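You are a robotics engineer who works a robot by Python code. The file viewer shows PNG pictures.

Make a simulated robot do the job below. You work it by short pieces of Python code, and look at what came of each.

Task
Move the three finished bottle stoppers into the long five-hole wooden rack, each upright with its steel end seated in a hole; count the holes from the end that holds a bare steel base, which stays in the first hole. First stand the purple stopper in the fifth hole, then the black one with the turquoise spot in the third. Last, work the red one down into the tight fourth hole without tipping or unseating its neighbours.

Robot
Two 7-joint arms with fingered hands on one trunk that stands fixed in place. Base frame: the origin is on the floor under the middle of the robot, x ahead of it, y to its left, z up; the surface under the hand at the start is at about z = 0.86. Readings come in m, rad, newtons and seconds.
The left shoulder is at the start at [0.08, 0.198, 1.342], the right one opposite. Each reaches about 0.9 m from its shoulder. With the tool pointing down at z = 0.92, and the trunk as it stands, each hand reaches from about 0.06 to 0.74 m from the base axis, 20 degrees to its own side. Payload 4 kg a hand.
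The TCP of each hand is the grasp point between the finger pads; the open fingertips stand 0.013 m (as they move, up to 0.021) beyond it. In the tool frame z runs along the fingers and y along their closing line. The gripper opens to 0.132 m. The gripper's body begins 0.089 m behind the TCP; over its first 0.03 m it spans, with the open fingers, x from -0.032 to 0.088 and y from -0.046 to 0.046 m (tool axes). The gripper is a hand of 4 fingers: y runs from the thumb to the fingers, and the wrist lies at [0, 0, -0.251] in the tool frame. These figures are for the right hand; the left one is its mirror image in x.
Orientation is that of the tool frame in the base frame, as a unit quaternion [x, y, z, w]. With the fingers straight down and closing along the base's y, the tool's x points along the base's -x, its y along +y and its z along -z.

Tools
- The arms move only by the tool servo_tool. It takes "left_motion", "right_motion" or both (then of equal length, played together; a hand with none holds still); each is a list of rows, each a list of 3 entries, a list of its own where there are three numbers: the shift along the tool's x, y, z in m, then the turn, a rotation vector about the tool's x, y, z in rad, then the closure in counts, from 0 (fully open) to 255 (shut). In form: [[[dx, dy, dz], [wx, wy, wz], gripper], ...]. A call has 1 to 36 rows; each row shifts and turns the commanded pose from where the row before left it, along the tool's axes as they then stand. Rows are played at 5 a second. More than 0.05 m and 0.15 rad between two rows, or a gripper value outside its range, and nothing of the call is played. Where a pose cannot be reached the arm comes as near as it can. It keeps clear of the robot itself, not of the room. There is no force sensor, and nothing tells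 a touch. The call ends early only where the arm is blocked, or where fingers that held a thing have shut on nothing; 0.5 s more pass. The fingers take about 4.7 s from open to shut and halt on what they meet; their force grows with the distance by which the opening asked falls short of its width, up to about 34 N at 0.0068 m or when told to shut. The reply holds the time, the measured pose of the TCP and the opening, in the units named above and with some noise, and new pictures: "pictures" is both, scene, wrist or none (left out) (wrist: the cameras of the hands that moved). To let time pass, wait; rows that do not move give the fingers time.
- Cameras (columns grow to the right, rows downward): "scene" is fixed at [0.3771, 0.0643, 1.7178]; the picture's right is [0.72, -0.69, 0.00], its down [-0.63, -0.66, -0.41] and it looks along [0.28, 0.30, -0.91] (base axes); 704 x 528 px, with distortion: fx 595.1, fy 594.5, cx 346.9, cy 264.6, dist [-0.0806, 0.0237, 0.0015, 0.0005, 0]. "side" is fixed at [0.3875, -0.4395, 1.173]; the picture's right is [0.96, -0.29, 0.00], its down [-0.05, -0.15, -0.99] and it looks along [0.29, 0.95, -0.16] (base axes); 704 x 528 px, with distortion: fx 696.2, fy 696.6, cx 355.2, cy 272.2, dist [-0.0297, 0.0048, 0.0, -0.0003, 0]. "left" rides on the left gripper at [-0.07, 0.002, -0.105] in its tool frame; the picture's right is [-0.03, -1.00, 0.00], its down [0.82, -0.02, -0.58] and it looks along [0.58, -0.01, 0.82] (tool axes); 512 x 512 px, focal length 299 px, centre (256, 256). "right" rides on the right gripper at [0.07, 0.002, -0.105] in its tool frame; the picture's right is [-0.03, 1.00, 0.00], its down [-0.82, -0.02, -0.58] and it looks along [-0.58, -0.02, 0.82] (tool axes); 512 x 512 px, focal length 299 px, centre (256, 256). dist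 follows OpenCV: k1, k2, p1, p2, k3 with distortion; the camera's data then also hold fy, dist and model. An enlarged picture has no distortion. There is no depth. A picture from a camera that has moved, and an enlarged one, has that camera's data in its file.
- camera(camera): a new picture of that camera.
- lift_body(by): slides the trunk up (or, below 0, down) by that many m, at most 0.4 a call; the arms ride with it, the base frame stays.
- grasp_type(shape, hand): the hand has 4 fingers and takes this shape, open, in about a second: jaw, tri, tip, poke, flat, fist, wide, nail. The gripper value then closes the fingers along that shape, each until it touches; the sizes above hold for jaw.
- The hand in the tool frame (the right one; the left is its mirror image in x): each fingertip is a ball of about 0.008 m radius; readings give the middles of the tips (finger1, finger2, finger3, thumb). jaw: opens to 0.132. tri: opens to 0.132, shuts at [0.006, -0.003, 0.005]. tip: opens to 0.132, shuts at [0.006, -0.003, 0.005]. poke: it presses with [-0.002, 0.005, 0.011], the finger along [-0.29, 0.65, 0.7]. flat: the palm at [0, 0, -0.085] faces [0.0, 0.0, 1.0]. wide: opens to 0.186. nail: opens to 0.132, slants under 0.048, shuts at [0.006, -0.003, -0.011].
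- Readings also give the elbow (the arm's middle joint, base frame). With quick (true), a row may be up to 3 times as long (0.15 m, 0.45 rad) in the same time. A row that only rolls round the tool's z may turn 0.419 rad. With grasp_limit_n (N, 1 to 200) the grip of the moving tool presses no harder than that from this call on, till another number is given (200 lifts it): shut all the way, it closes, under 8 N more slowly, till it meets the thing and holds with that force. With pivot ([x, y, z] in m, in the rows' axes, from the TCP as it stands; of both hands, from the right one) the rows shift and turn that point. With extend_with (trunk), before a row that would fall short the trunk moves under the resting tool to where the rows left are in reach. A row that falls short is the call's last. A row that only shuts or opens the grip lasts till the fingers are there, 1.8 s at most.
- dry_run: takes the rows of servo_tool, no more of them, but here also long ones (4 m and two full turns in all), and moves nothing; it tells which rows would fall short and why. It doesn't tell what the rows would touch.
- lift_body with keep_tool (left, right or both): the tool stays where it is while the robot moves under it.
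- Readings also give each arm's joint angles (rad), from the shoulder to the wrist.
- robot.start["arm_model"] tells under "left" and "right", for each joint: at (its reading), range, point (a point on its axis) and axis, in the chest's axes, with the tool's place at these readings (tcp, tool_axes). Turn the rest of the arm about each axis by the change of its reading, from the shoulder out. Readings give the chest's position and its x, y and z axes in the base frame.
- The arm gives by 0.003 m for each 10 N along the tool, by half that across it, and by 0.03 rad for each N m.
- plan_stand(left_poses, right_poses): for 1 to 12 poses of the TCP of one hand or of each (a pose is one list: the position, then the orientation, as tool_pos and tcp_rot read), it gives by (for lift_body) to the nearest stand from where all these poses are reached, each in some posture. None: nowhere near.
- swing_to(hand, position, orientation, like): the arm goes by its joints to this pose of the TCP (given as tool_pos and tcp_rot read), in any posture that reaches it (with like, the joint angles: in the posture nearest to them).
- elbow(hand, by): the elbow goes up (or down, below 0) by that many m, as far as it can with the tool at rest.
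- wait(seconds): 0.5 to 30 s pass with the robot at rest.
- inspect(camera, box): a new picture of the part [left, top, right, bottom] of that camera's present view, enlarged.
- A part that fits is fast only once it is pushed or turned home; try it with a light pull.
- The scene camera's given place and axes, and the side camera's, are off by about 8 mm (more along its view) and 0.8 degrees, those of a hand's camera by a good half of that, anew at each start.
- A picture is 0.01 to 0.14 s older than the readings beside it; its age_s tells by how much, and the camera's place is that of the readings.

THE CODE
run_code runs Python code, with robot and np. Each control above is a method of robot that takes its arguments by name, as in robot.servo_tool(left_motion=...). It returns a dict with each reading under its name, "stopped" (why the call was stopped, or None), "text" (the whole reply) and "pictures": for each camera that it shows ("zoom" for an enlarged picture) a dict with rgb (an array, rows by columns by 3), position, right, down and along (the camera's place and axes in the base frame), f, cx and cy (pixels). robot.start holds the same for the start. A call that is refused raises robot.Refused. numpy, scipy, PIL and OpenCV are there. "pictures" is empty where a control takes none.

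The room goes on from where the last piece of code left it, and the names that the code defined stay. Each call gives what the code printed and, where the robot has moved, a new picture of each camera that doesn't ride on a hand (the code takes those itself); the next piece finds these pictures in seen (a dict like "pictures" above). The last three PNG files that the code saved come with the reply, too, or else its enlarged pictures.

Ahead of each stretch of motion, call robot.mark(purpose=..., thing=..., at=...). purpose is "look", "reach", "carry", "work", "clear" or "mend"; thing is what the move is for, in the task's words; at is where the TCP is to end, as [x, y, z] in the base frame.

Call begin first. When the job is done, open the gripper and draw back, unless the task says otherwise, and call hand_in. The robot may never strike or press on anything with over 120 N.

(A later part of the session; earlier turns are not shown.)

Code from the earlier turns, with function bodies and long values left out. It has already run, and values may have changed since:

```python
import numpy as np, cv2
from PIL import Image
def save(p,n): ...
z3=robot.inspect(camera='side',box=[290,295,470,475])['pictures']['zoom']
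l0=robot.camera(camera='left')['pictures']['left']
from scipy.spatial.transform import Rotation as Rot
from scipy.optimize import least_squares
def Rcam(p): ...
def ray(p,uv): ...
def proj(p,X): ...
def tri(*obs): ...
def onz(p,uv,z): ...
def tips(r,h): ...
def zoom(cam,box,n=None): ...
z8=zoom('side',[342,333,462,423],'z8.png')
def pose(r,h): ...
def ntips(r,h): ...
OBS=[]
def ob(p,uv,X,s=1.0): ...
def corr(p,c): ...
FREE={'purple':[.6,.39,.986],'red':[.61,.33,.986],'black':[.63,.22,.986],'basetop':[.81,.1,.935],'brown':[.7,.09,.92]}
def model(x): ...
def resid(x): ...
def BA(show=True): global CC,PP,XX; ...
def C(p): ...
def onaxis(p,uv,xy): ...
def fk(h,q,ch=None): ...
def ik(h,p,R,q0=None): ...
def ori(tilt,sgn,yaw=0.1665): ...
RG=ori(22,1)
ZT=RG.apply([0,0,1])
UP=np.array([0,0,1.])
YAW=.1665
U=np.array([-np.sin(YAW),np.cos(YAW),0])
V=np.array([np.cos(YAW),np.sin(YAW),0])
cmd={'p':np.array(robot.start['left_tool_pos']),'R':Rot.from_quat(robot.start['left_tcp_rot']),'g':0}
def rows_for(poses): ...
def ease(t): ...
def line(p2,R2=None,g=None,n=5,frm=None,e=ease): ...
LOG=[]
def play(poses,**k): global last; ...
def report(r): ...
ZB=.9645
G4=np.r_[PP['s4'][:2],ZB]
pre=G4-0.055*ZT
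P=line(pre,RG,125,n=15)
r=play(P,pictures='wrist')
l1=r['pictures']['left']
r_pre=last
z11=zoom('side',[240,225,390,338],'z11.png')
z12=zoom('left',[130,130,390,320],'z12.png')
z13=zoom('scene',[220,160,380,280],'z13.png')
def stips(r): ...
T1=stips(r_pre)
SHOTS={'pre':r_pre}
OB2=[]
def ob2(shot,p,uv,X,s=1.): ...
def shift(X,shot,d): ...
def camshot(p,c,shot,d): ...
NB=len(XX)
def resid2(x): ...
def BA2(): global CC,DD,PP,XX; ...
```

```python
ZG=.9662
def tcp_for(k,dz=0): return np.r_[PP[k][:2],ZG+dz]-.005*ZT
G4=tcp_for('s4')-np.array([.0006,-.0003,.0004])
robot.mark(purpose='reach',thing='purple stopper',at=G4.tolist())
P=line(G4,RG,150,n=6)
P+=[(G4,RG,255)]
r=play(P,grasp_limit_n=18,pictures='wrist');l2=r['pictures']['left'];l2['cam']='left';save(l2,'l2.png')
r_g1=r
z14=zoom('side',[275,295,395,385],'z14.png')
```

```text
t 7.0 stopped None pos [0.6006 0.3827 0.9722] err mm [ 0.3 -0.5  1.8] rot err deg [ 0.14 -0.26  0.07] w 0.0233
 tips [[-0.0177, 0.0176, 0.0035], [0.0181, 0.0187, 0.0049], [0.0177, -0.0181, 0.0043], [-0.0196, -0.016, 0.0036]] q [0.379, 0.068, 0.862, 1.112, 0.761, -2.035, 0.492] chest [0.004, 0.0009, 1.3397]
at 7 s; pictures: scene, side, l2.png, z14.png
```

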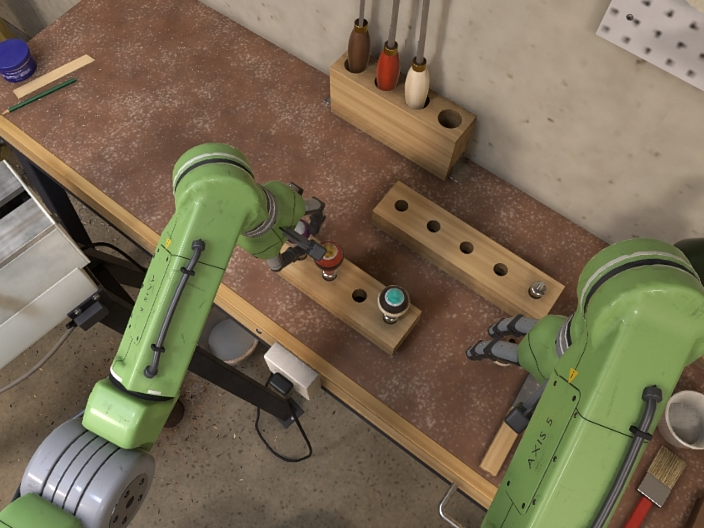

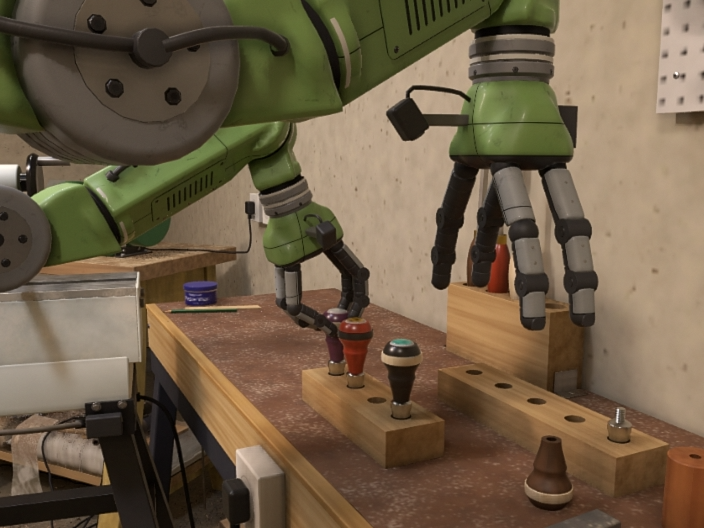

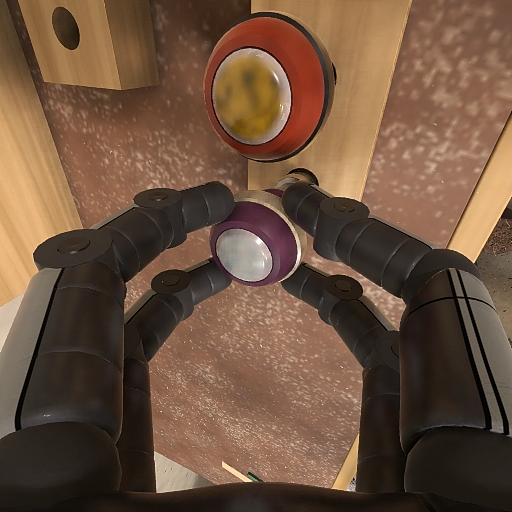

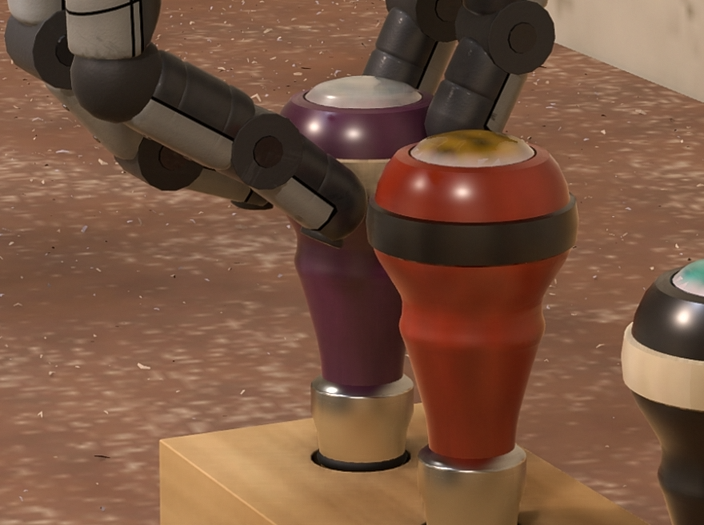

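```python
z15=zoom('left',[185,160,335,310],'z15.png')
PROF=[(0.013,0.9793),(0.0159,0.978),(0.021,0.9698),(0.0215,0.9648),(0.0211,0.9606),(0.0148,0.9425),(0.0114,0.9144),(0.011,0.8993)]
def draw(p,name,stop=[],r=None,holes=[],pts=[]):
    im=np.ascontiguousarray(p['rgb'].copy());q=C(p);th=np.linspace(0,2*np.pi,60)
    def circ(c,rad,ax,col):
        a=np.cross(ax,[0,1,0.01]);a/=np.linalg.norm(a);b=np.cross(ax,a)
        for t in th:
            u=proj(q,c+rad*(a*np.cos(t)+b*np.sin(t)));cv2.circle(im,(int(round(u[0])),int(round(u[1]))),1,col,-1)
    for top,ax in stop:
        for rad,z in PROF: circ(np.array(top)+np.array(ax)*(z-.9795),rad,np.array(ax),(0,255,0))
    for k in holes: circ(PP[k],.011,UP,(0,255,255))
    if r:
        for t in tips(r,'left'):
            d=t-q['position'];circ(t,.008,d/np.linalg.norm(d),(255,255,0))
    for X in pts:
        u=proj(q,X);cv2.drawMarker(im,(int(round(u[0])),int(round(u[1]))),(255,0,255),cv2.MARKER_CROSS,10,1)
    Image.fromarray(im).save(name)
draw(z15,'d1.png',[(PP['purple'],UP)],r_g1);draw(z14,'d2.png',[(PP['purple'],UP)],r_g1)
```

```text
at 7 s; pictures: z15.png, d1.png, d2.png
```

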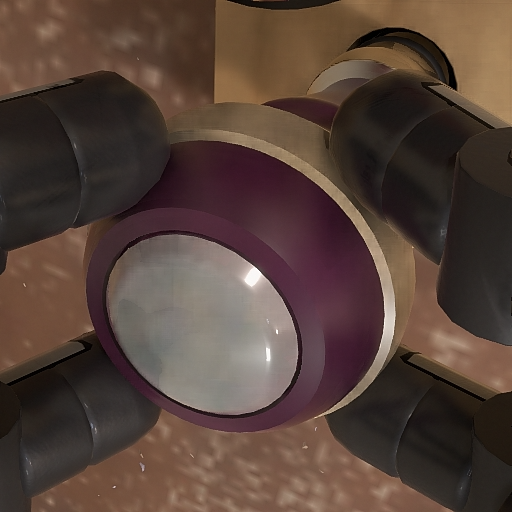

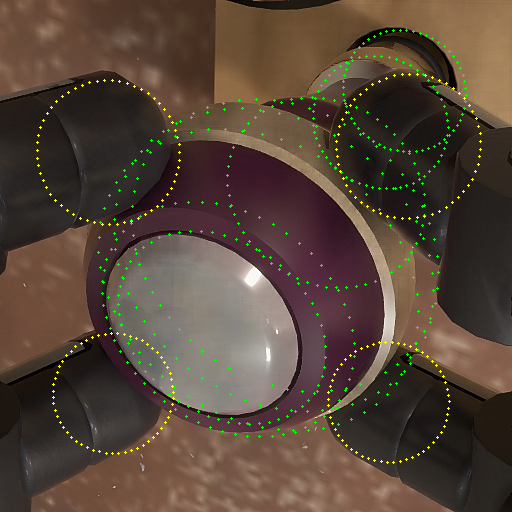

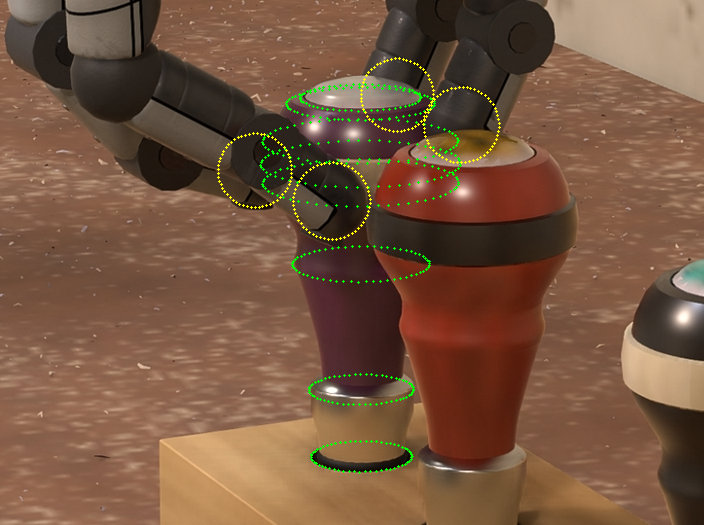

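```python
D5=PP['h5']-PP['s4']
robot.mark(purpose='carry',thing='purple stopper',at=(G4+D5).tolist())
r=play(line(G4+UP*.048,n=7),pictures='wrist');l3=r['pictures']['left'];l3['cam']='left';save(l3,'l3.png');r_l1=r
z16=zoom('side',[260,265,410,385],'z16.png')
z17=zoom('left',[185,160,335,310],'z17.png')
```

```text
t 9.7 stopped None pos [0.6025 0.3814 1.0194] err mm [ 2.2 -1.8  1. ] rot err deg [ 0.24 -0.31  0.  ] w 0.0218
 tips [[-0.0184, 0.0171, 0.0041], [0.0173, 0.0194, 0.0045], [0.0177, -0.0181, 0.0043], [-0.0187, -0.0155, 0.0041]] q [0.374, 0.082, 0.977, 1.077, 0.843, -2.18, 0.586] chest [0.0046, 0.0014, 1.3397]
at 10 s; pictures: scene, side, l3.png, z16.png, z17.png
```

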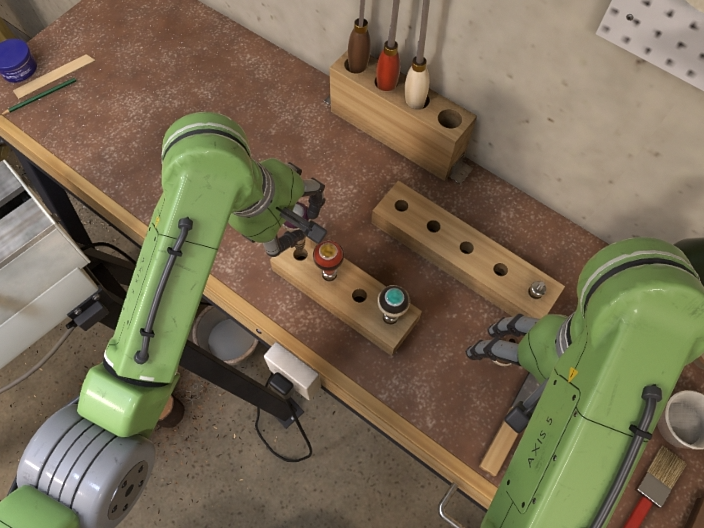

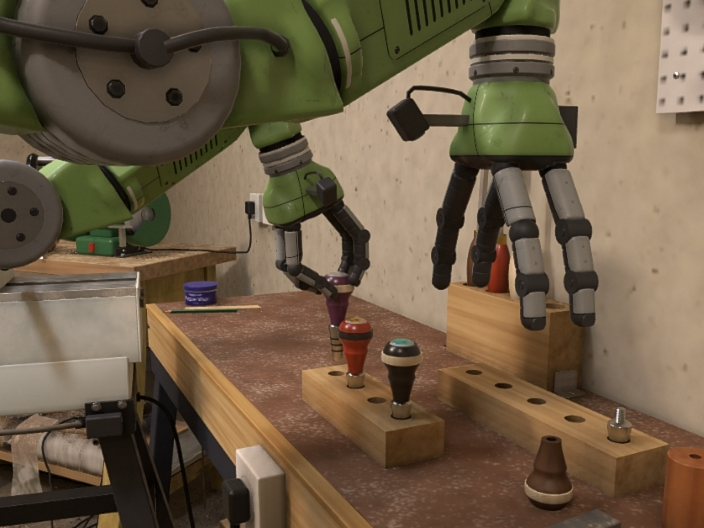

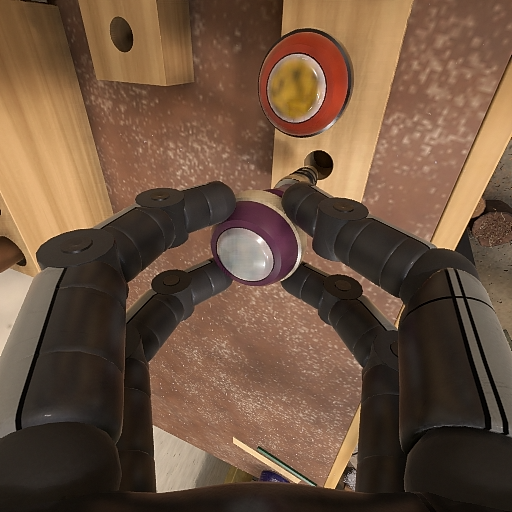

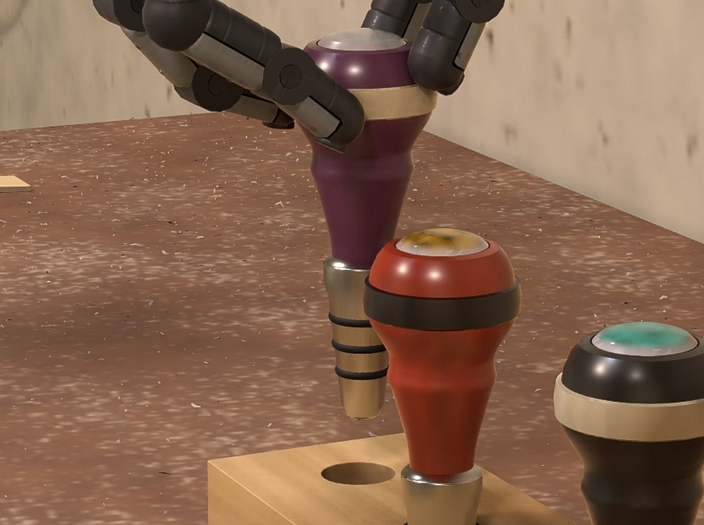

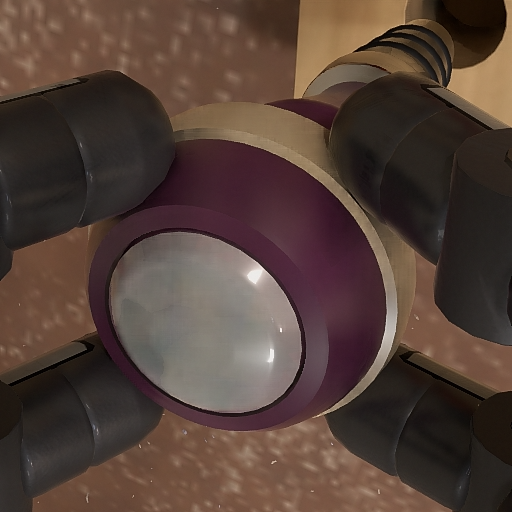

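```python
def arc(p2,n,g=None,hump=0.,R2=None):
    P=line(p2,R2,g,n)
    return [(p+UP*hump*np.sin(np.pi*(i+1)/n),R,gg) for i,(p,R,gg) in enumerate(P)]
r=play(arc(G4+D5+UP*.037,11,hump=.005),pictures='wrist');l4=r['pictures']['left'];l4['cam']='left';r_h1=r
z18=zoom('side',[415,280,555,385],'z18.png')
z19=zoom('left',[255,130,355,230],'z19.png')
z20=zoom('scene',[350,150,470,240],'z20.png')
for z in(z18,z19,z20):print(proj(C(z),PP['h5']),z['f'])
```

```text
t 12.3 stopped None pos [0.7703 0.3361 1.009 ] err mm [-0.2 -2.4  1.3] rot err deg [ 0.12 -0.24  0.15] w 0.0221
 tips [[-0.0184, 0.0171, 0.0041], [0.0181, 0.0182, 0.0042], [0.0177, -0.0181, 0.0043], [-0.0187, -0.0155, 0.0041]] q [0.202, 0.871, 0.382, 0.546, 0.525, -1.688, 0.478] chest [0.0049, 0.0012, 1.3386]
[296.9735 459.4263] 3471.1
[306.7637 207.3573] 1533.0
[300.9182 326.3404] 3434.9
at 12 s; pictures: scene, side, z18.png, z19.png, z20.png
```

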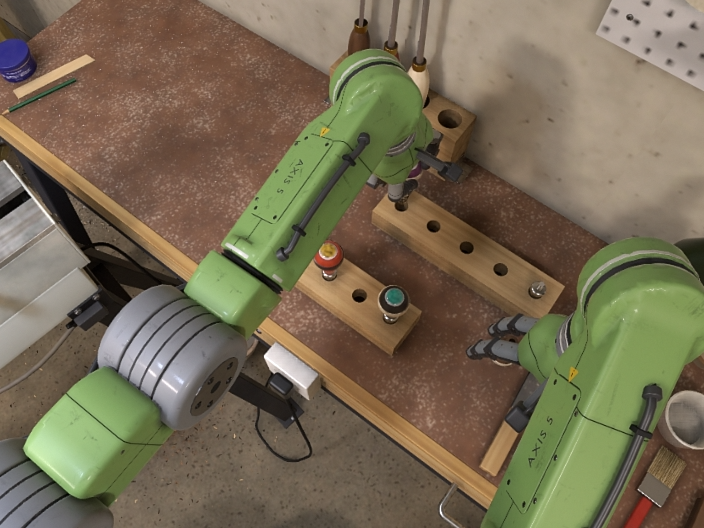

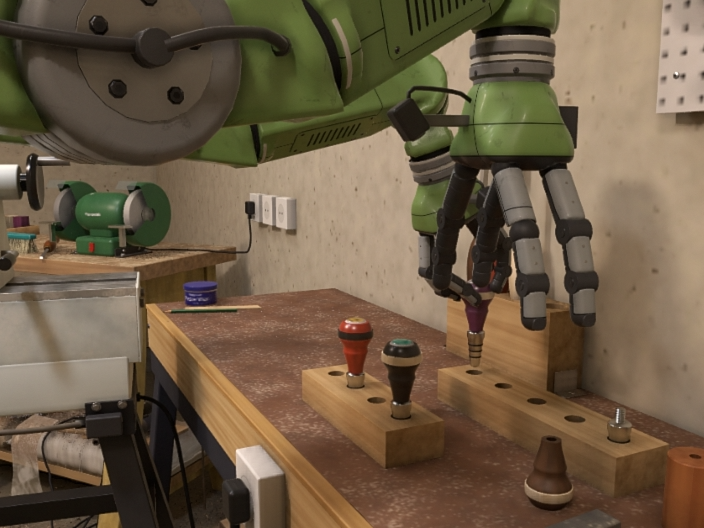

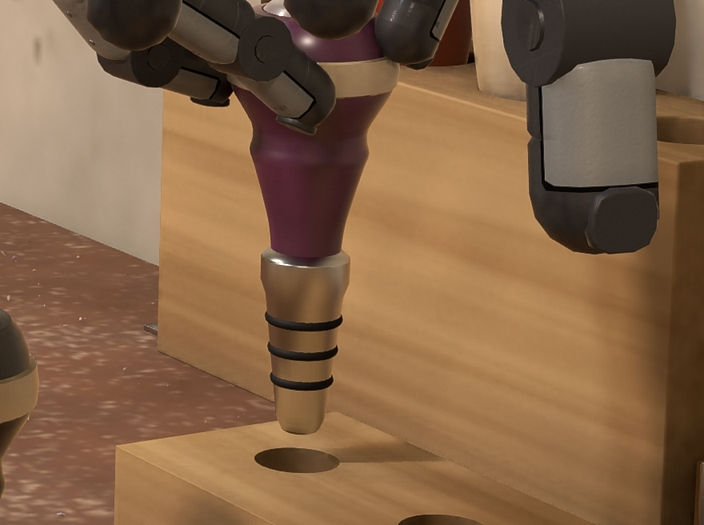

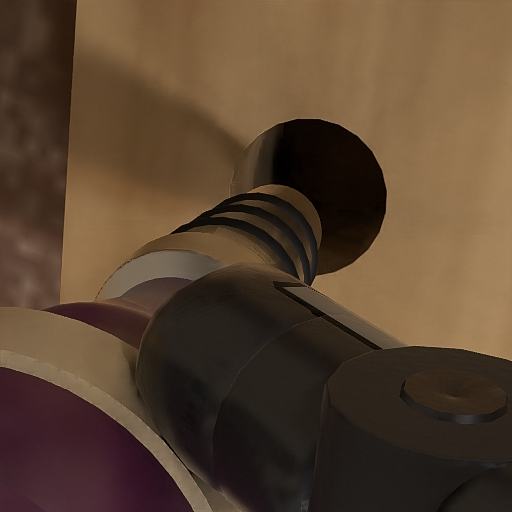

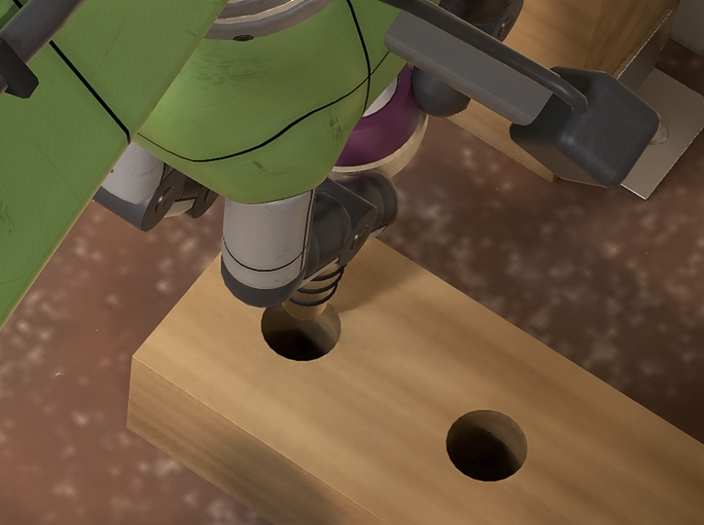

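```python
def rel(obs,k):
    # obs: (picture, pixel of the point, pixel of the hole's middle)
    X,e=tri(*[(C(p),np.array(uv)-np.array(h)+proj(C(p),PP[k])) for p,uv,h in obs]);d=X-PP[k]
    print('across %.1f along %.1f up %.1f mm'%(d@V*1e3,d@U*1e3,d[2]*1e3),np.round(e,4));return d
rel([(z18,(299.5,425),(297.5,460.5)),(z19,(277,228),(308,198))],'h5')
rel([(z18,(299.5,425),(297.5,460.5)),(z20,(305,298),(301,326))],'h5')
for z in (z18,z19,z20): print([proj(C(z),PP['h5']+UP*h).round(1) for h in(0,.009,.037,.052,.08)])
```

```text
across 1.8 along 1.8 up 8.7 mm [0.0002 0.0002]
across 2.5 along 2.0 up 8.7 mm [0.0006 0.0006]
[array([297. , 459.4]), array([298. , 425.5]), array([301.2, 319.4]), array([302.9, 262.1]), array([306.2, 154.3])]
[array([306.8, 207.4]), array([290.8, 228.1]), array([233.5, 302.6]), array([196.9, 350.4]), array([113.2, 459.2])]
[array([300.9, 326.3]), array([303.7, 309.4]), array([312.7, 254.8]), array([317.8, 224.2]), array([327.6, 164.5])]
at 12 s; pictures: none, as the robot has not moved
```

```python
z21=zoom('left',[185,145,345,305],'z21.png')
z22=zoom('side',[420,265,560,370],'z22.png')
for z in (z21,z22): print([proj(C(z),PP['h5']+UP*h).round(1) for h in(0,.009,.119)])
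```

```text
[array([415.7,  81.6]), array([405.8,  94.6]), array([190.3, 375. ])]
[array([271.9, 534.1]), array([272.9, 500.3]), array([285.7,  77.4])]
at 12 s; pictures: z21.png, z22.png
```

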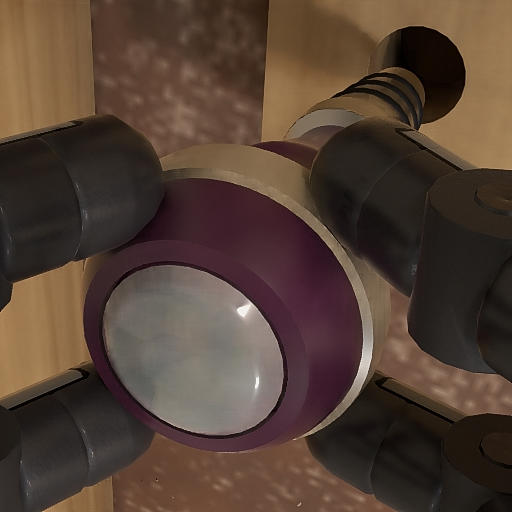

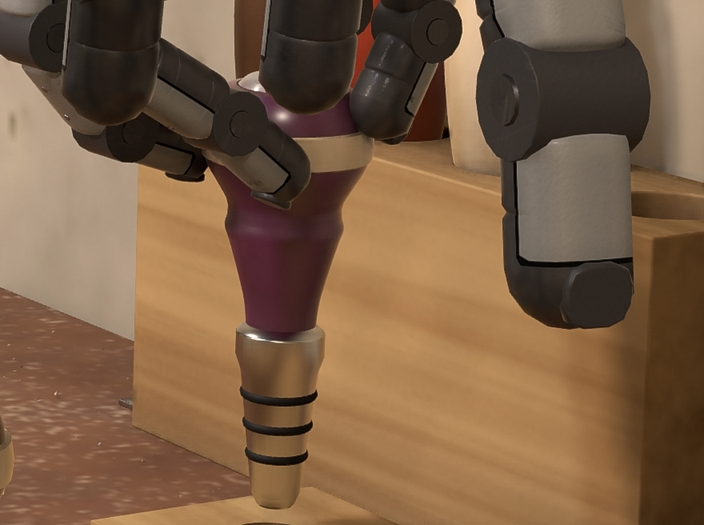

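```python
E5=G4+D5-.0013*V-.0011*U-UP*.0005
robot.mark(purpose='carry',thing='purple stopper',at=E5.tolist())
def down(E,n):
    p0=cmd['p'];P=[]
    for i in range(1,n+1):
        a=min(1,i/2);P.append((np.r_[p0[:2]+(E[:2]-p0[:2])*a,p0[2]+(E[2]-p0[2])*ease(i/n)],cmd['R'],cmd['g']))
    return P
r=play(down(E5,8))
z23=zoom('side',[415,290,555,395],'z23.png')
z24=zoom('left',[185,145,345,305],'z24.png')
for z in (z23,z24): print([proj(C(z),PP['h5']+UP*h).round(1) for h in(0,.015,.080)])
```

```text
t 14.7 stopped None pos [0.7709 0.3369 0.9723] err mm [ 1.5 -0.3  2.1] rot err deg [ 0.05 -0.33  0.13] w 0.0221
 tips [[-0.0184, 0.0171, 0.0041], [0.0181, 0.0182, 0.0042], [0.0177, -0.0181, 0.0043], [-0.0187, -0.0155, 0.0041]] q [0.201, 0.864, 0.319, 0.538, 0.48, -1.583, 0.435] chest [0.0046, 0.0011, 1.3387]
[array([297.1, 409.1]), array([298.8, 352.7]), array([306.3, 104.5])]
[array([359.6, 135.9]), array([336.1, 165.2]), array([182.7, 356.5])]
at 15 s; pictures: scene, side, z23.png, z24.png
```

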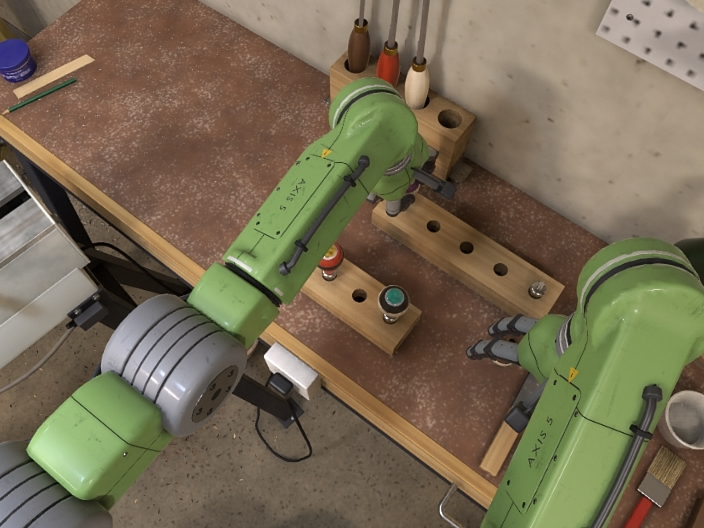

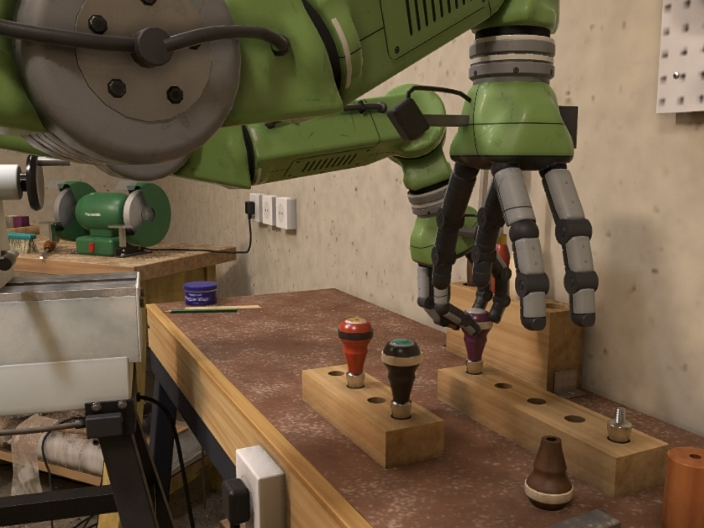

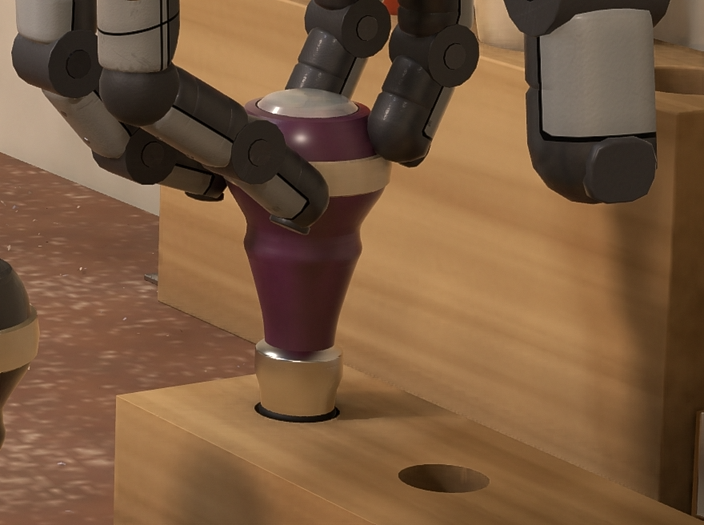

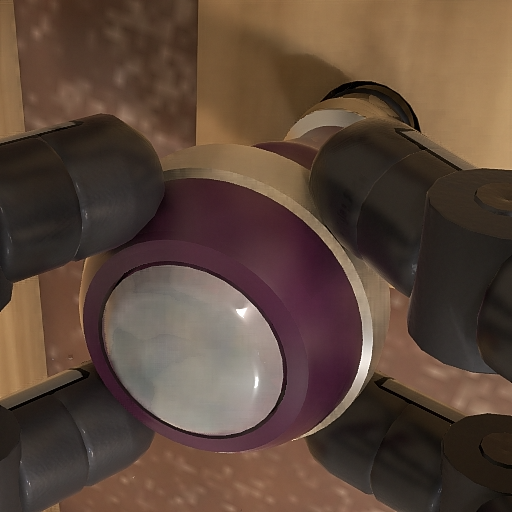

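```python
S0=dict(robot.start['pictures']['side']);S0['cam']='side'
o,d=ray(C(S0),(386,110));X=o+d*(.033-o[1])/d[1];print('camera housing edge',X,X-np.array(robot.start['right_tool_pos']))
from scipy.interpolate import splprep,splev
def bez(ctrl,n,g=None,e=ease,R2=None):
    c=[np.array(cmd['p'])]+[np.array(x) for x in ctrl] if ctrl[0] is not None else [np.array(x) for x in ctrl[1:]]
    from math import comb
    m=len(c)-1;t=np.linspace(0,1,400)[:,None];B=sum(comb(m,i)*t**i*(1-t)**(m-i)*c[i] for i in range(m+1))
    s=np.r_[0,np.cumsum(np.linalg.norm(np.diff(B,axis=0),axis=1))];s/=s[-1]
    return [(np.array([np.interp(e(i/n),s,B[:,k]) for k in range(3)]),cmd['R'],cmd['g'] if g is None else g) for i in range(1,n+1)]
BIAS=np.array([.0010,-.0006,.0014])
G1=tcp_for('s1',-.0005)-BIAS
pre1=G1+UP*.03
Pb=bez([E5+UP*.085,G1+UP*.10,pre1],14,g=135)
heads={k:np.r_[PP[k][:2],.964] for k in('h5','s3','s1')}
def clear(P,heads,y=.039):
    for p,R,g in P:
        T=p+R.apply([[sx*.018,sy*yy,zz] for sx in(1,-1) for sy in(1,-1) for yy,zz in((y,.005),(y+.008,-.015))])
        print(p,{k:round(float(np.linalg.norm(T-h,axis=1).min()-.0225-.009),3) for k,h in heads.items()},'cam edge',p+R.apply([-.097,0,-.11]))
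clear(Pb,heads)
print(robot.dry_run(left_motion=rows_for(Pb+[(G1,RG,135)]))['text'])
```

```text
camera housing edge [0.5472 0.033  1.2031] [-0.0887  0.0148  0.1288]
[0.7693 0.3371 0.9737] {'h5': 0.011, 's3': 0.076, 's1': 0.099} cam edge [0.7447 0.2346 1.0757]
[0.7682 0.3362 0.9835] {'h5': 0.011, 's3': 0.076, 's1': 0.098} cam edge [0.7436 0.2337 1.0855]
[0.7638 0.3326 0.9975] {'h5': 0.017, 's3': 0.074, 's1': 0.095} cam edge [0.7393 0.2301 1.0995]
[0.7546 0.325  1.0126] {'h5': 0.03, 's3': 0.07, 's1': 0.088} cam edge [0.73   0.2225 1.1146]
[0.7405 0.3135 1.0259] {'h5': 0.04, 's3': 0.065, 's1': 0.078} cam edge [0.7159 0.211  1.1279]
[0.7231 0.2992 1.0357] {'h5': 0.053, 's3': 0.061, 's1': 0.067} cam edge [0.6985 0.1967 1.1377]
[0.7037 0.2833 1.0418] {'h5': 0.068, 's3': 0.056, 's1': 0.051} cam edge [0.6792 0.1808 1.1437]
[0.6839 0.267  1.0438] {'h5': 0.084, 's3': 0.054, 's1': 0.037} cam edge [0.6594 0.1646 1.1458]
[0.665  0.2515 1.0416] {'h5': 0.099, 's3': 0.058, 's1': 0.028} cam edge [0.6404 0.149  1.1436]
[0.6483 0.2378 1.0352] {'h5': 0.112, 's3': 0.063, 's1': 0.022} cam edge [0.6238 0.1353 1.1371]
[0.6359 0.2276 1.0245] {'h5': 0.12, 's3': 0.068, 's1': 0.02} cam edge [0.6113 0.1251 1.1265]
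[0.6294 0.2223 1.012 ] {'h5': 0.123, 's3': 0.069, 's1': 0.017} cam edge [0.6049 0.1198 1.114 ]
[0.6277 0.2208 1.0025] {'h5': 0.121, 's3': 0.069, 's1': 0.014} cam edge [0.6031 0.1184 1.1044]
[0.6275 0.2207 0.9989] {'h5': 0.12, 's3': 0.068, 's1': 0.012} cam edge [0.603  0.1183 1.1009]
every row is in reach
left fingertips at the last pose, as now bent (base frame): [[0.648, 0.205, 0.974], [0.643, 0.24, 0.974], [0.61, 0.235, 0.961], [0.618, 0.199, 0.961]]
at 15 s; pictures: scene, side
```

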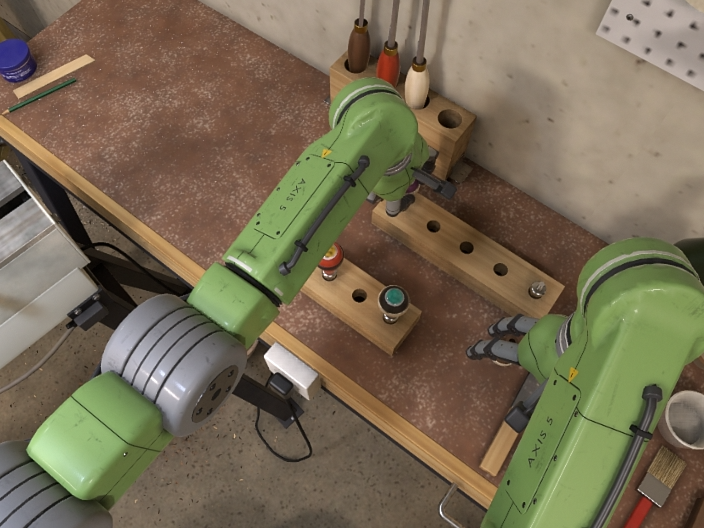

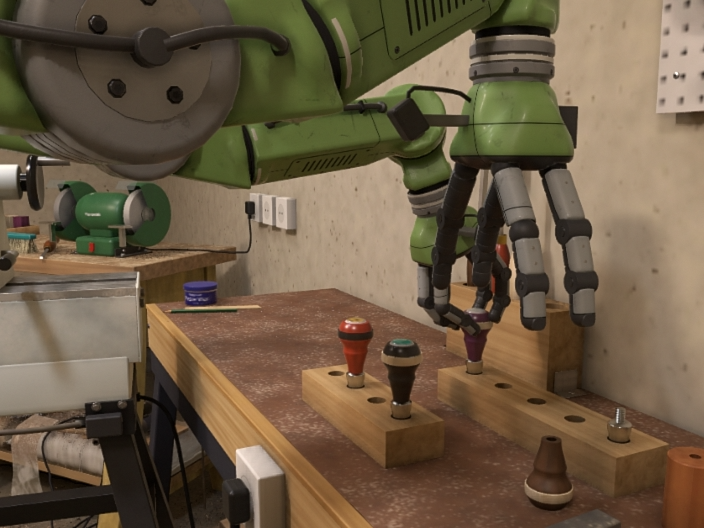

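```python
up5=E5+UP*.047-.008*V
robot.mark(purpose='clear',thing='purple stopper',at=up5.tolist())
r=play([(E5,RG,135)]+line(up5,RG,135,n=4,frm=(E5,RG,135)))
robot.mark(purpose='reach',thing='black stopper with the turquoise spot',at=G1.tolist())
Pb=bez([G1+UP*.085+.03*V,G1+UP*.09-.004*V,G1],15,g=135)
Pb=[(p,R,135 if i<12 else 135+5*(i-11)) for i,(p,R,g) in enumerate(Pb)]
clear(Pb,heads)
mn=min(float(np.linalg.norm(p+R.apply([[sx*.018,sy*.039,.005] for sx in(1,-1) for sy in(1,-1)])-h,axis=1).min()-.0305) for p,R,g in Pb for h in heads.values())
print(mn)
if mn>.008 and not r['stopped']:
    r=play(Pb)
    z25=zoom('side',[340,290,520,425],'z25.png')
    z26=zoom('left',[150,120,370,340]);draw(z26,'d1.png',[(PP['black'],UP)],r)
```

```text
t 17.1 stopped None pos [0.7613 0.3343 1.0181] err mm [-0.2 -1.5  0.9] rot err deg [-0.11 -0.34  0.1 ] w 0.0621
 tips [[-0.0176, 0.0392, 0.0059], [0.0181, 0.0393, 0.005], [0.0179, -0.0388, 0.0041], [-0.0187, -0.0396, 0.0055]] q [0.202, 0.803, 0.464, 0.579, 0.552, -1.751, 0.506] chest [0.0047, 0.0011, 1.3386]
[0.7595 0.3337 1.0179] {'h5': 0.03, 's3': 0.078, 's1': 0.099} cam edge [0.7349 0.2312 1.1199]
[0.7538 0.3278 1.0199] {'h5': 0.035, 's3': 0.073, 's1': 0.093} cam edge [0.7293 0.2253 1.1219]
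[0.745  0.3187 1.0229] {'h5': 0.038, 's3': 0.067, 's1': 0.083} cam edge [0.7204 0.2162 1.1249]
[0.7335 0.3071 1.0268] {'h5': 0.042, 's3': 0.061, 's1': 0.071} cam edge [0.7089 0.2046 1.1288]
[0.7198 0.2936 1.0312] {'h5': 0.051, 's3': 0.057, 's1': 0.059} cam edge [0.6952 0.1911 1.1332]
[0.7043 0.2789 1.0357] {'h5': 0.064, 's3': 0.054, 's1': 0.045} cam edge [0.6797 0.1764 1.1377]
[0.6874 0.2637 1.0397] {'h5': 0.08, 's3': 0.055, 's1': 0.034} cam edge [0.6629 0.1612 1.1417]
[0.6695 0.2487 1.042 ] {'h5': 0.098, 's3': 0.061, 's1': 0.028} cam edge [0.645  0.1462 1.1439]
[0.6513 0.2349 1.0398] {'h5': 0.114, 's3': 0.068, 's1': 0.027} cam edge [0.6267 0.1324 1.1418]
[0.6363 0.2252 1.0281] {'h5': 0.123, 's3': 0.071, 's1': 0.023} cam edge [0.6117 0.1227 1.1301]
[0.6295 0.2217 1.01  ] {'h5': 0.122, 's3': 0.069, 's1': 0.016} cam edge [0.6049 0.1192 1.112 ]
[0.6275 0.2208 0.9934] {'h5': 0.119, 's3': 0.067, 's1': 0.011} cam edge [0.603  0.1183 1.0954]
[0.6272 0.2207 0.9804] {'h5': 0.116, 's3': 0.067, 's1': 0.01} cam edge [0.6027 0.1182 1.0824]
[0.6274 0.2207 0.9719] {'h5': 0.115, 's3': 0.068, 's1': 0.011} cam edge [0.6029 0.1182 1.0739]
[0.6275 0.2207 0.9689] {'h5': 0.114, 's3': 0.068, 's1': 0.01} cam edge [0.603  0.1183 1.0709]
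0.010736006344868938
t 20.6 stopped None pos [0.6277 0.2174 0.9714] err mm [ 0.2 -3.3  2.5] rot err deg [ 0.05 -0.33  0.13] w 0.0525
 tips [[-0.018, 0.034, 0.0047], [0.0183, 0.0335, 0.0057], [0.0179, -0.0349, 0.0064], [-0.0192, -0.0356, 0.0046]] q [0.007, 0.01, 0.962, 1.054, 0.604, -2.009, 0.81] chest [0.0043, 0.0007, 1.338]
at 21 s; pictures: scene, side, z25.png, d1.png
```

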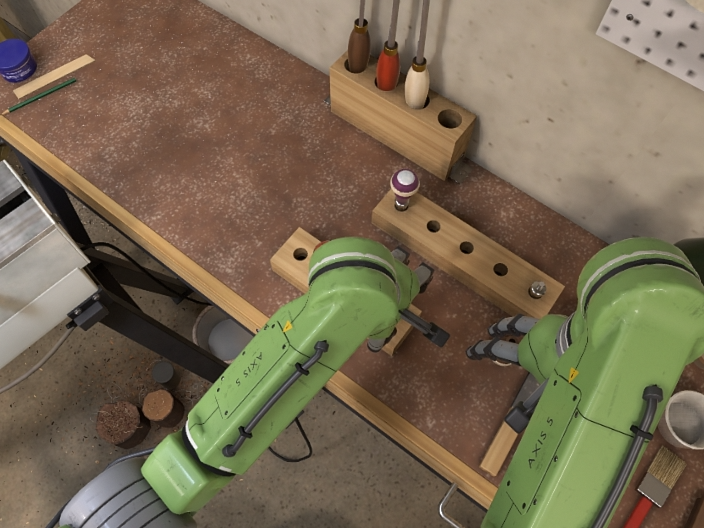

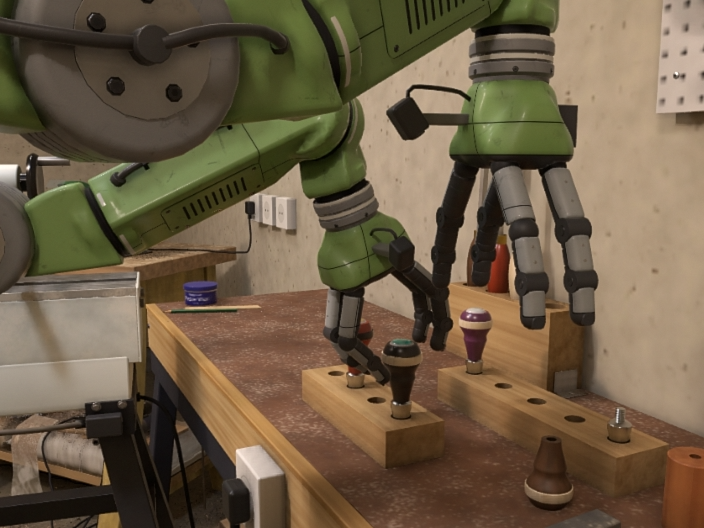

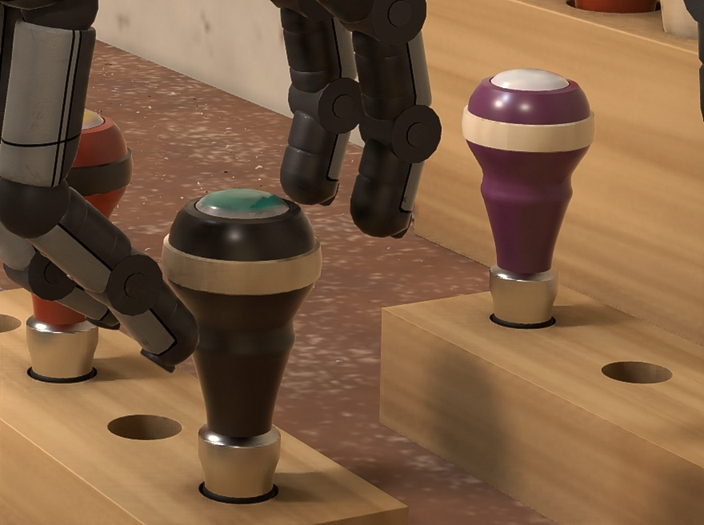

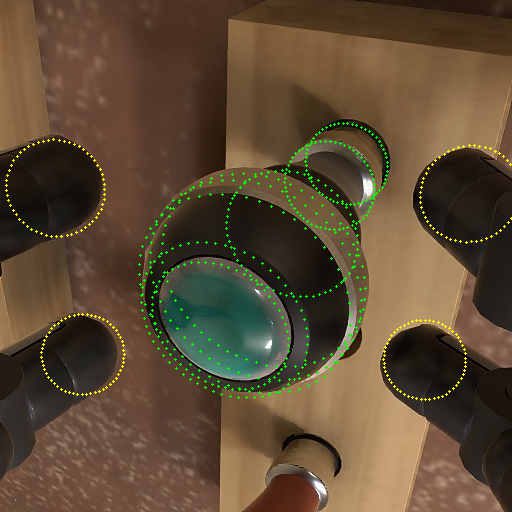

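```python
def inhand(p,uv,r,z=.9797):
    X=onz(C(p),uv,z);t,R=pose(r,'left');d=X-(t+.005*R.apply([0,0,1]));print('head rel. tips middle: across %.1f along %.1f up %.1f'%(d@V*1e3,d@U*1e3,d[2]*1e3),X,'cam',R.inv().apply(p['position']-t));return d
inhand(z26,(226,319),last);inhand(z15,(204,323),r_g1,.9802);inhand(z24,(195,351),LOG[-3],.9802)
print(fk('left',last['left_joint angles'],np.array(last['chest position']))[0])
for r in LOG: print(fk('left',r['left_joint angles'],np.array(r['chest position']))[0]-r['left_tool_pos'],r['chest axes'][2])
```

```text
head rel. tips middle: across -0.1 along -0.2 up 12.9 [0.6295 0.2175 0.9797] cam [-0.0701  0.0013 -0.1055]
head rel. tips middle: across 1.6 along -1.4 up 12.6 [0.6043 0.3819 0.9802] cam [-0.0695  0.0019 -0.104 ]
head rel. tips middle: across -1.6 along -0.6 up 12.5 [0.7713 0.3363 0.9802] cam [-0.0699 -0.0004 -0.1061]
[0.6256 0.2159 0.9748]
[-0.0015 -0.0026  0.0022] [0.0031, 0.0012, 1.0]
[-0.0021 -0.0013  0.0028] [0.0028, 0.0009, 1.0]
[-0.0038 -0.0019  0.003 ] [0.0033, 0.0012, 1.0]
[-0.0024 -0.0018  0.0049] [0.0041, 0.0012, 1.0]
[-0.0035 -0.0031  0.0053] [0.0038, 0.0011, 1.0]
[-0.0028 -0.0018  0.0041] [0.0039, 0.0011, 1.0]
[-0.0021 -0.0015  0.0034] [0.0032, 0.0008, 1.0]
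at 21 s; pictures: none, as the robot has not moved
```

```python
r_b=last
def camtool(p):
    # tool pose implied by the hand camera's own data
    Rc=Rot.from_matrix(Rcam(p));R=Rc*RCT.inv();return p['position']-R.apply(PCT),R
prs=[(l0,robot.start),(l1,r_pre),(l2,r_g1),(l3,r_l1),(l4,r_h1),(z24,LOG[-3]),(z26,r_b)]
RCT=Rot.concatenate([pose(r,'left')[1].inv()*Rot.from_matrix(Rcam(p)) for p,r in prs]).mean()
PCs=np.array([pose(r,'left')[1].inv().apply(p['position']-pose(r,'left')[0]) for p,r in prs]);PCT=PCs.mean(0);print(PCs,PCT)
def fitpose(wp,wobs,sobs,tipl):
    p0,R0=camtool(wp)
    def f(x):
        dR=Rot.from_rotvec(x[3:]);q=C(wp);q['position']=p0+x[:3]+dR.apply(q['position']-p0)
        for k in('right','down','along'):q[k]=dR.apply(q[k])
        e=[(proj(q,X)-uv)/1.5 for X,uv in wobs]+[(proj(C(p),p0+x[:3]+(dR*R0).apply(tipl[i]))-uv)/2.5 for p,i,uv in sobs]
        return np.r_[np.ravel(e),x/np.array([.0015]*3+[.003]*3)]
    s=least_squares(f,np.zeros(6),x_scale=.001);print('fit',p0,s.x,s.fun.round(1));return p0+s.x[:3],Rot.from_rotvec(s.x[3:])*R0
pb,Rb=fitpose(z26,[(PP['black'],(226,319)),(PP['Sc3'],(227.5,21)),(PP['s1'],(349,159.5)),(PP['s3'],(311,461))],[(z25,0,(381,207)),(z25,1,(309,177)),(z25,3,(168,336))],np.array(r_b['left_fingertips']))
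d=PP['black']-(pb+.005*Rb.apply([0,0,1]));print(pb,pb-cmd['p'],d@V,d@U,d[2])
```

```text
[[-0.0697  0.0004 -0.1055]
 [-0.0689  0.001  -0.1044]
 [-0.0695  0.0019 -0.104 ]
 [-0.0686  0.0004 -0.1061]
 [-0.0689  0.0021 -0.1045]
 [-0.0699 -0.0004 -0.1061]
 [-0.0701  0.0013 -0.1055]] [-0.0694  0.001  -0.1052]
fit [0.6281 0.2169 0.972 ] [ 0.0006  0.0017  0.0003 -0.0056  0.0027 -0.    ] [-2.1  2.   0.8 -1.6  0.4  0.9  1.5 -1.4 -0.4 -1.1  0.2  0.4  0.3 -1.6
  0.4  1.1  0.2 -1.9  0.9 -0. ]
[0.6287 0.2185 0.9723] [ 0.0011 -0.0022  0.0033] 0.00038441933235524846 0.0015271497076193759 0.011977604061418123
at 21 s; pictures: none, as the robot has not moved
```

```python
G1=G1+.0015*U+.0003*V-UP*.002
r=play([(G1,RG,165),(G1,RG,255)],grasp_limit_n=18);r_g2=r
z27=zoom('left',[150,120,370,340],'z27.png')
if 0.02<r['left_gripper_width']<0.036:
    D3=PP['h3']-PP['s1']
    robot.mark(purpose='carry',thing='black stopper with the turquoise spot',at=(G1+D3).tolist())
    def carry(G,D,n=12):
        P=[(G+UP*h,RG,255) for h in(.003,.010,.020,.031)]
        P+=bez([None,G+UP*.031,G+UP*.064,G+UP*.056+D*.1,G+D+UP*.062,G+D+UP*.037],n,g=255,e=lambda t:.55*t*(1-t)**2+ease(t))
        return P
    P=carry(G1,D3-.001*V)
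    for p,_,_ in P: print(((p-G1)@V).round(4),(p-G1)[2].round(4))
    r=play(P);r_h2=r
    z28=zoom('side',[465,305,605,410],'z28.png')
    z29=zoom('left',[185,145,345,305],'z29.png')
    for z in (z28,z29): print([proj(C(z),PP['h3']+UP*h).round(1) for h in(0,.009,.037,.052,.119)])
```

```text
t 22.5 stopped None pos [0.6284 0.2211 0.969 ] err mm [ 0.8 -1.2  2.1] rot err deg [ 0.05 -0.33  0.13] w 0.0251
 tips [[-0.0185, 0.0181, 0.0031], [0.0181, 0.0149, 0.0028], [0.0181, -0.0152, 0.0035], [-0.0202, -0.0178, 0.004]] q [0.012, 0.009, 0.955, 1.056, 0.599, -1.997, 0.799] chest [0.0047, 0.0008, 1.338]
0.0 0.003
0.0 0.01
0.0 0.02
0.0 0.031
0.0012 0.0415
0.0108 0.0514
0.0275 0.0554
0.0466 0.0567
0.0669 0.0568
0.0874 0.056
0.1071 0.0546
0.1252 0.0524
0.1407 0.0493
0.1524 0.0452
0.1585 0.0401
0.1592 0.0373
t 26.9 stopped None pos [0.7891 0.2204 1.0067] err mm [-0.1 -0.9  2.5] rot err deg [ 0.14 -0.26  0.07] w 0.0251
 tips [[-0.0172, 0.0184, 0.0036], [0.0181, 0.0149, 0.0028], [0.0181, -0.0152, 0.0035], [-0.0191, -0.0181, 0.0048]] q [0.009, 0.906, 0.394, 0.449, 0.422, -1.628, 0.648] chest [0.0063, -0.0001, 1.3375]
[array([360.3, 479.5]), array([362. , 441.4]), array([367.5, 321.9]), array([370.4, 257.3]), array([383.9, -36.3])]
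[array([406.3,  72.4]), array([395.8,  85.2]), array([358.1, 131.3]), array([334. , 160.8]), array([167.9, 364.1])]
at 27 s; pictures: scene, side, z27.png, z28.png, z29.png
```

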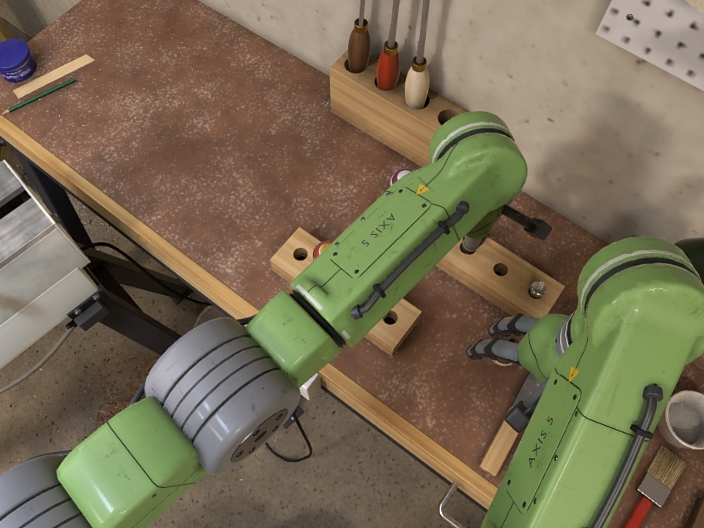

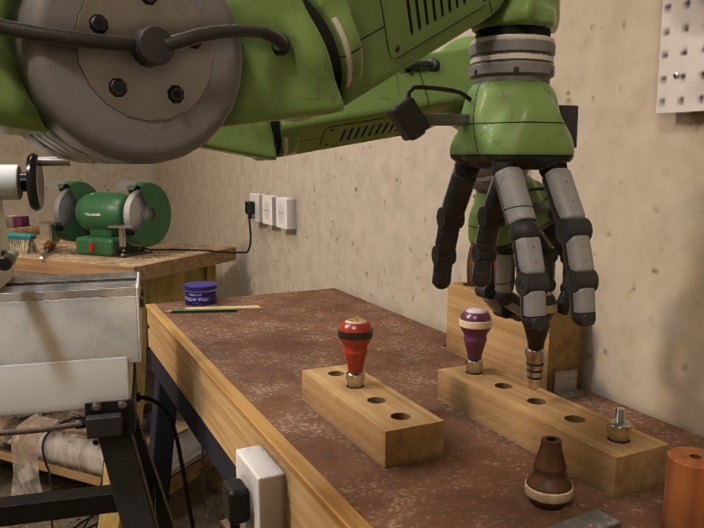

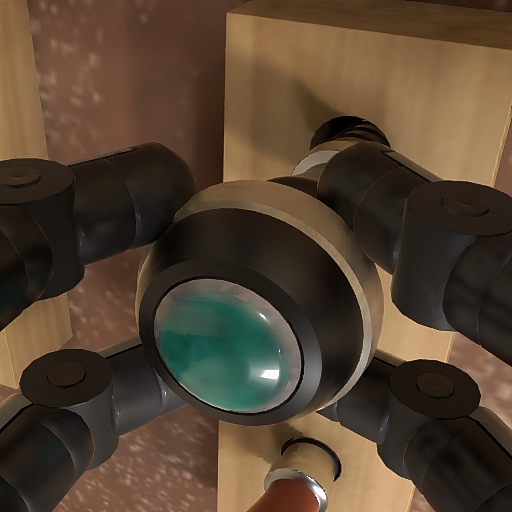

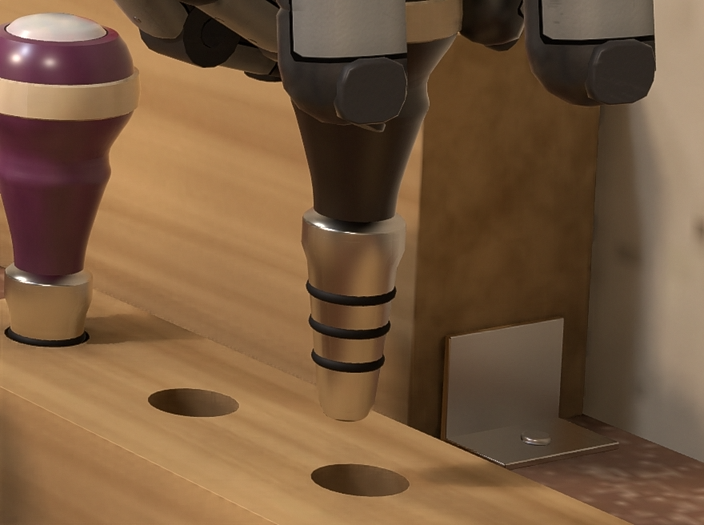

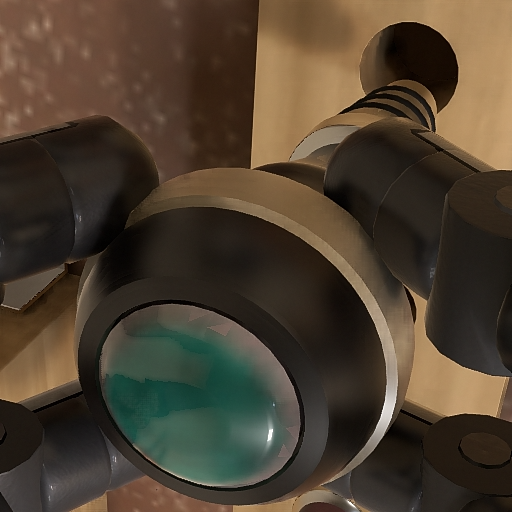

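```python
dt=rel([(z28,(346,412),(360,479.5)),(z29,(407,110),(409,70))],'h3')
def relz(p,uv,h,k,dz):
    X=onz(C(p),np.array(uv)-(np.array(h)-proj(C(p),PP[k]))*1.4,PP[k][2]+dz);d=X-PP[k];print('head across %.1f along %.1f'%(d@V*1e3,d@U*1e3));return d
dh=relz(z29,(200,393),(409,70),'h3',dt[2]+.109)
ax=(dh-dt)/np.linalg.norm(dh-dt);print('lean deg',np.degrees(ax@V),np.degrees(ax@U))
for s in(.028,.043,.072):print(proj(C(z28),PP['h3']+dt+ax*s))
```

```text
across -3.5 along 2.5 up 15.8 mm [0.0006 0.0006]
head across -6.3 along -1.2
lean deg -1.4770112954320438 -1.9273536319127362
[349.3516 293.4148]
[352.3958 229.4175]
[358.3498 104.2467]
at 27 s; pictures: none, as the robot has not moved
```

```python
def insert(k,dt,leanV,leanU,depth,n,na=3):
    tip=PP[k]+dt;axx=np.array(UP+np.radians(leanV)*V+np.radians(leanU)*U);w=np.cross(axx/np.linalg.norm(axx),UP)
    p0,R0=cmd['p'],cmd['R'];P=[]
    for i in range(1,n+1):
        a=ease(min(1,i/na));dR=Rot.from_rotvec(w*a)
        t=tip+np.r_[-dt[:2]*a,(-depth-dt[2])*ease(i/n)]
        P.append((t+dR.apply(p0-tip),dR*R0,255))
    return P
P=insert('h3',dt+.0002*V-.0003*U,-.8,-1.6,.0285,10)
print(P[-1][0]);t=robot.dry_run(left_motion=rows_for(P))['text'];print(t)
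if 'every row' in t:
    robot.mark(purpose='carry',thing='black stopper with the turquoise spot',at=P[-1][0].tolist())
    r=play(P)
    z30=zoom('side',[465,305,605,410],'z30.png')
    z31=zoom('left',[185,145,345,305],'z31.png')
    for z in (z30,z31): print([proj(C(z),PP['h3']+UP*h).round(1) for h in(0,.015,.043,.080)])
```

```text
[0.7936 0.2224 0.9599]
every row is in reach
left fingertips at the last pose, as now bent (base frame): [[0.815, 0.206, 0.966], [0.806, 0.241, 0.965], [0.778, 0.237, 0.954], [0.782, 0.2, 0.953]]
t 29.4 stopped None pos [0.7952 0.2219 0.9626] err mm [ 1.6 -0.5  2.7] rot err deg [-0.01 -0.27  0.05] w 0.0249
 tips [[-0.0172, 0.0184, 0.0036], [0.0187, 0.0148, 0.0033], [0.0181, -0.0152, 0.0035], [-0.0191, -0.0181, 0.0048]] q [0.024, 0.995, 0.215, 0.41, 0.398, -1.473, 0.579] chest [0.0062, -0.0001, 1.3372]
[array([360.3, 479.5]), array([363.2, 415.9]), array([368.7, 296.1]), array([376. , 135.6])]
[array([374.1, 145.9]), array([351.4, 175.7]), array([298.8, 244.8]), array([196.7, 379.1])]
at 29 s; pictures: scene, side, z30.png, z31.png
```

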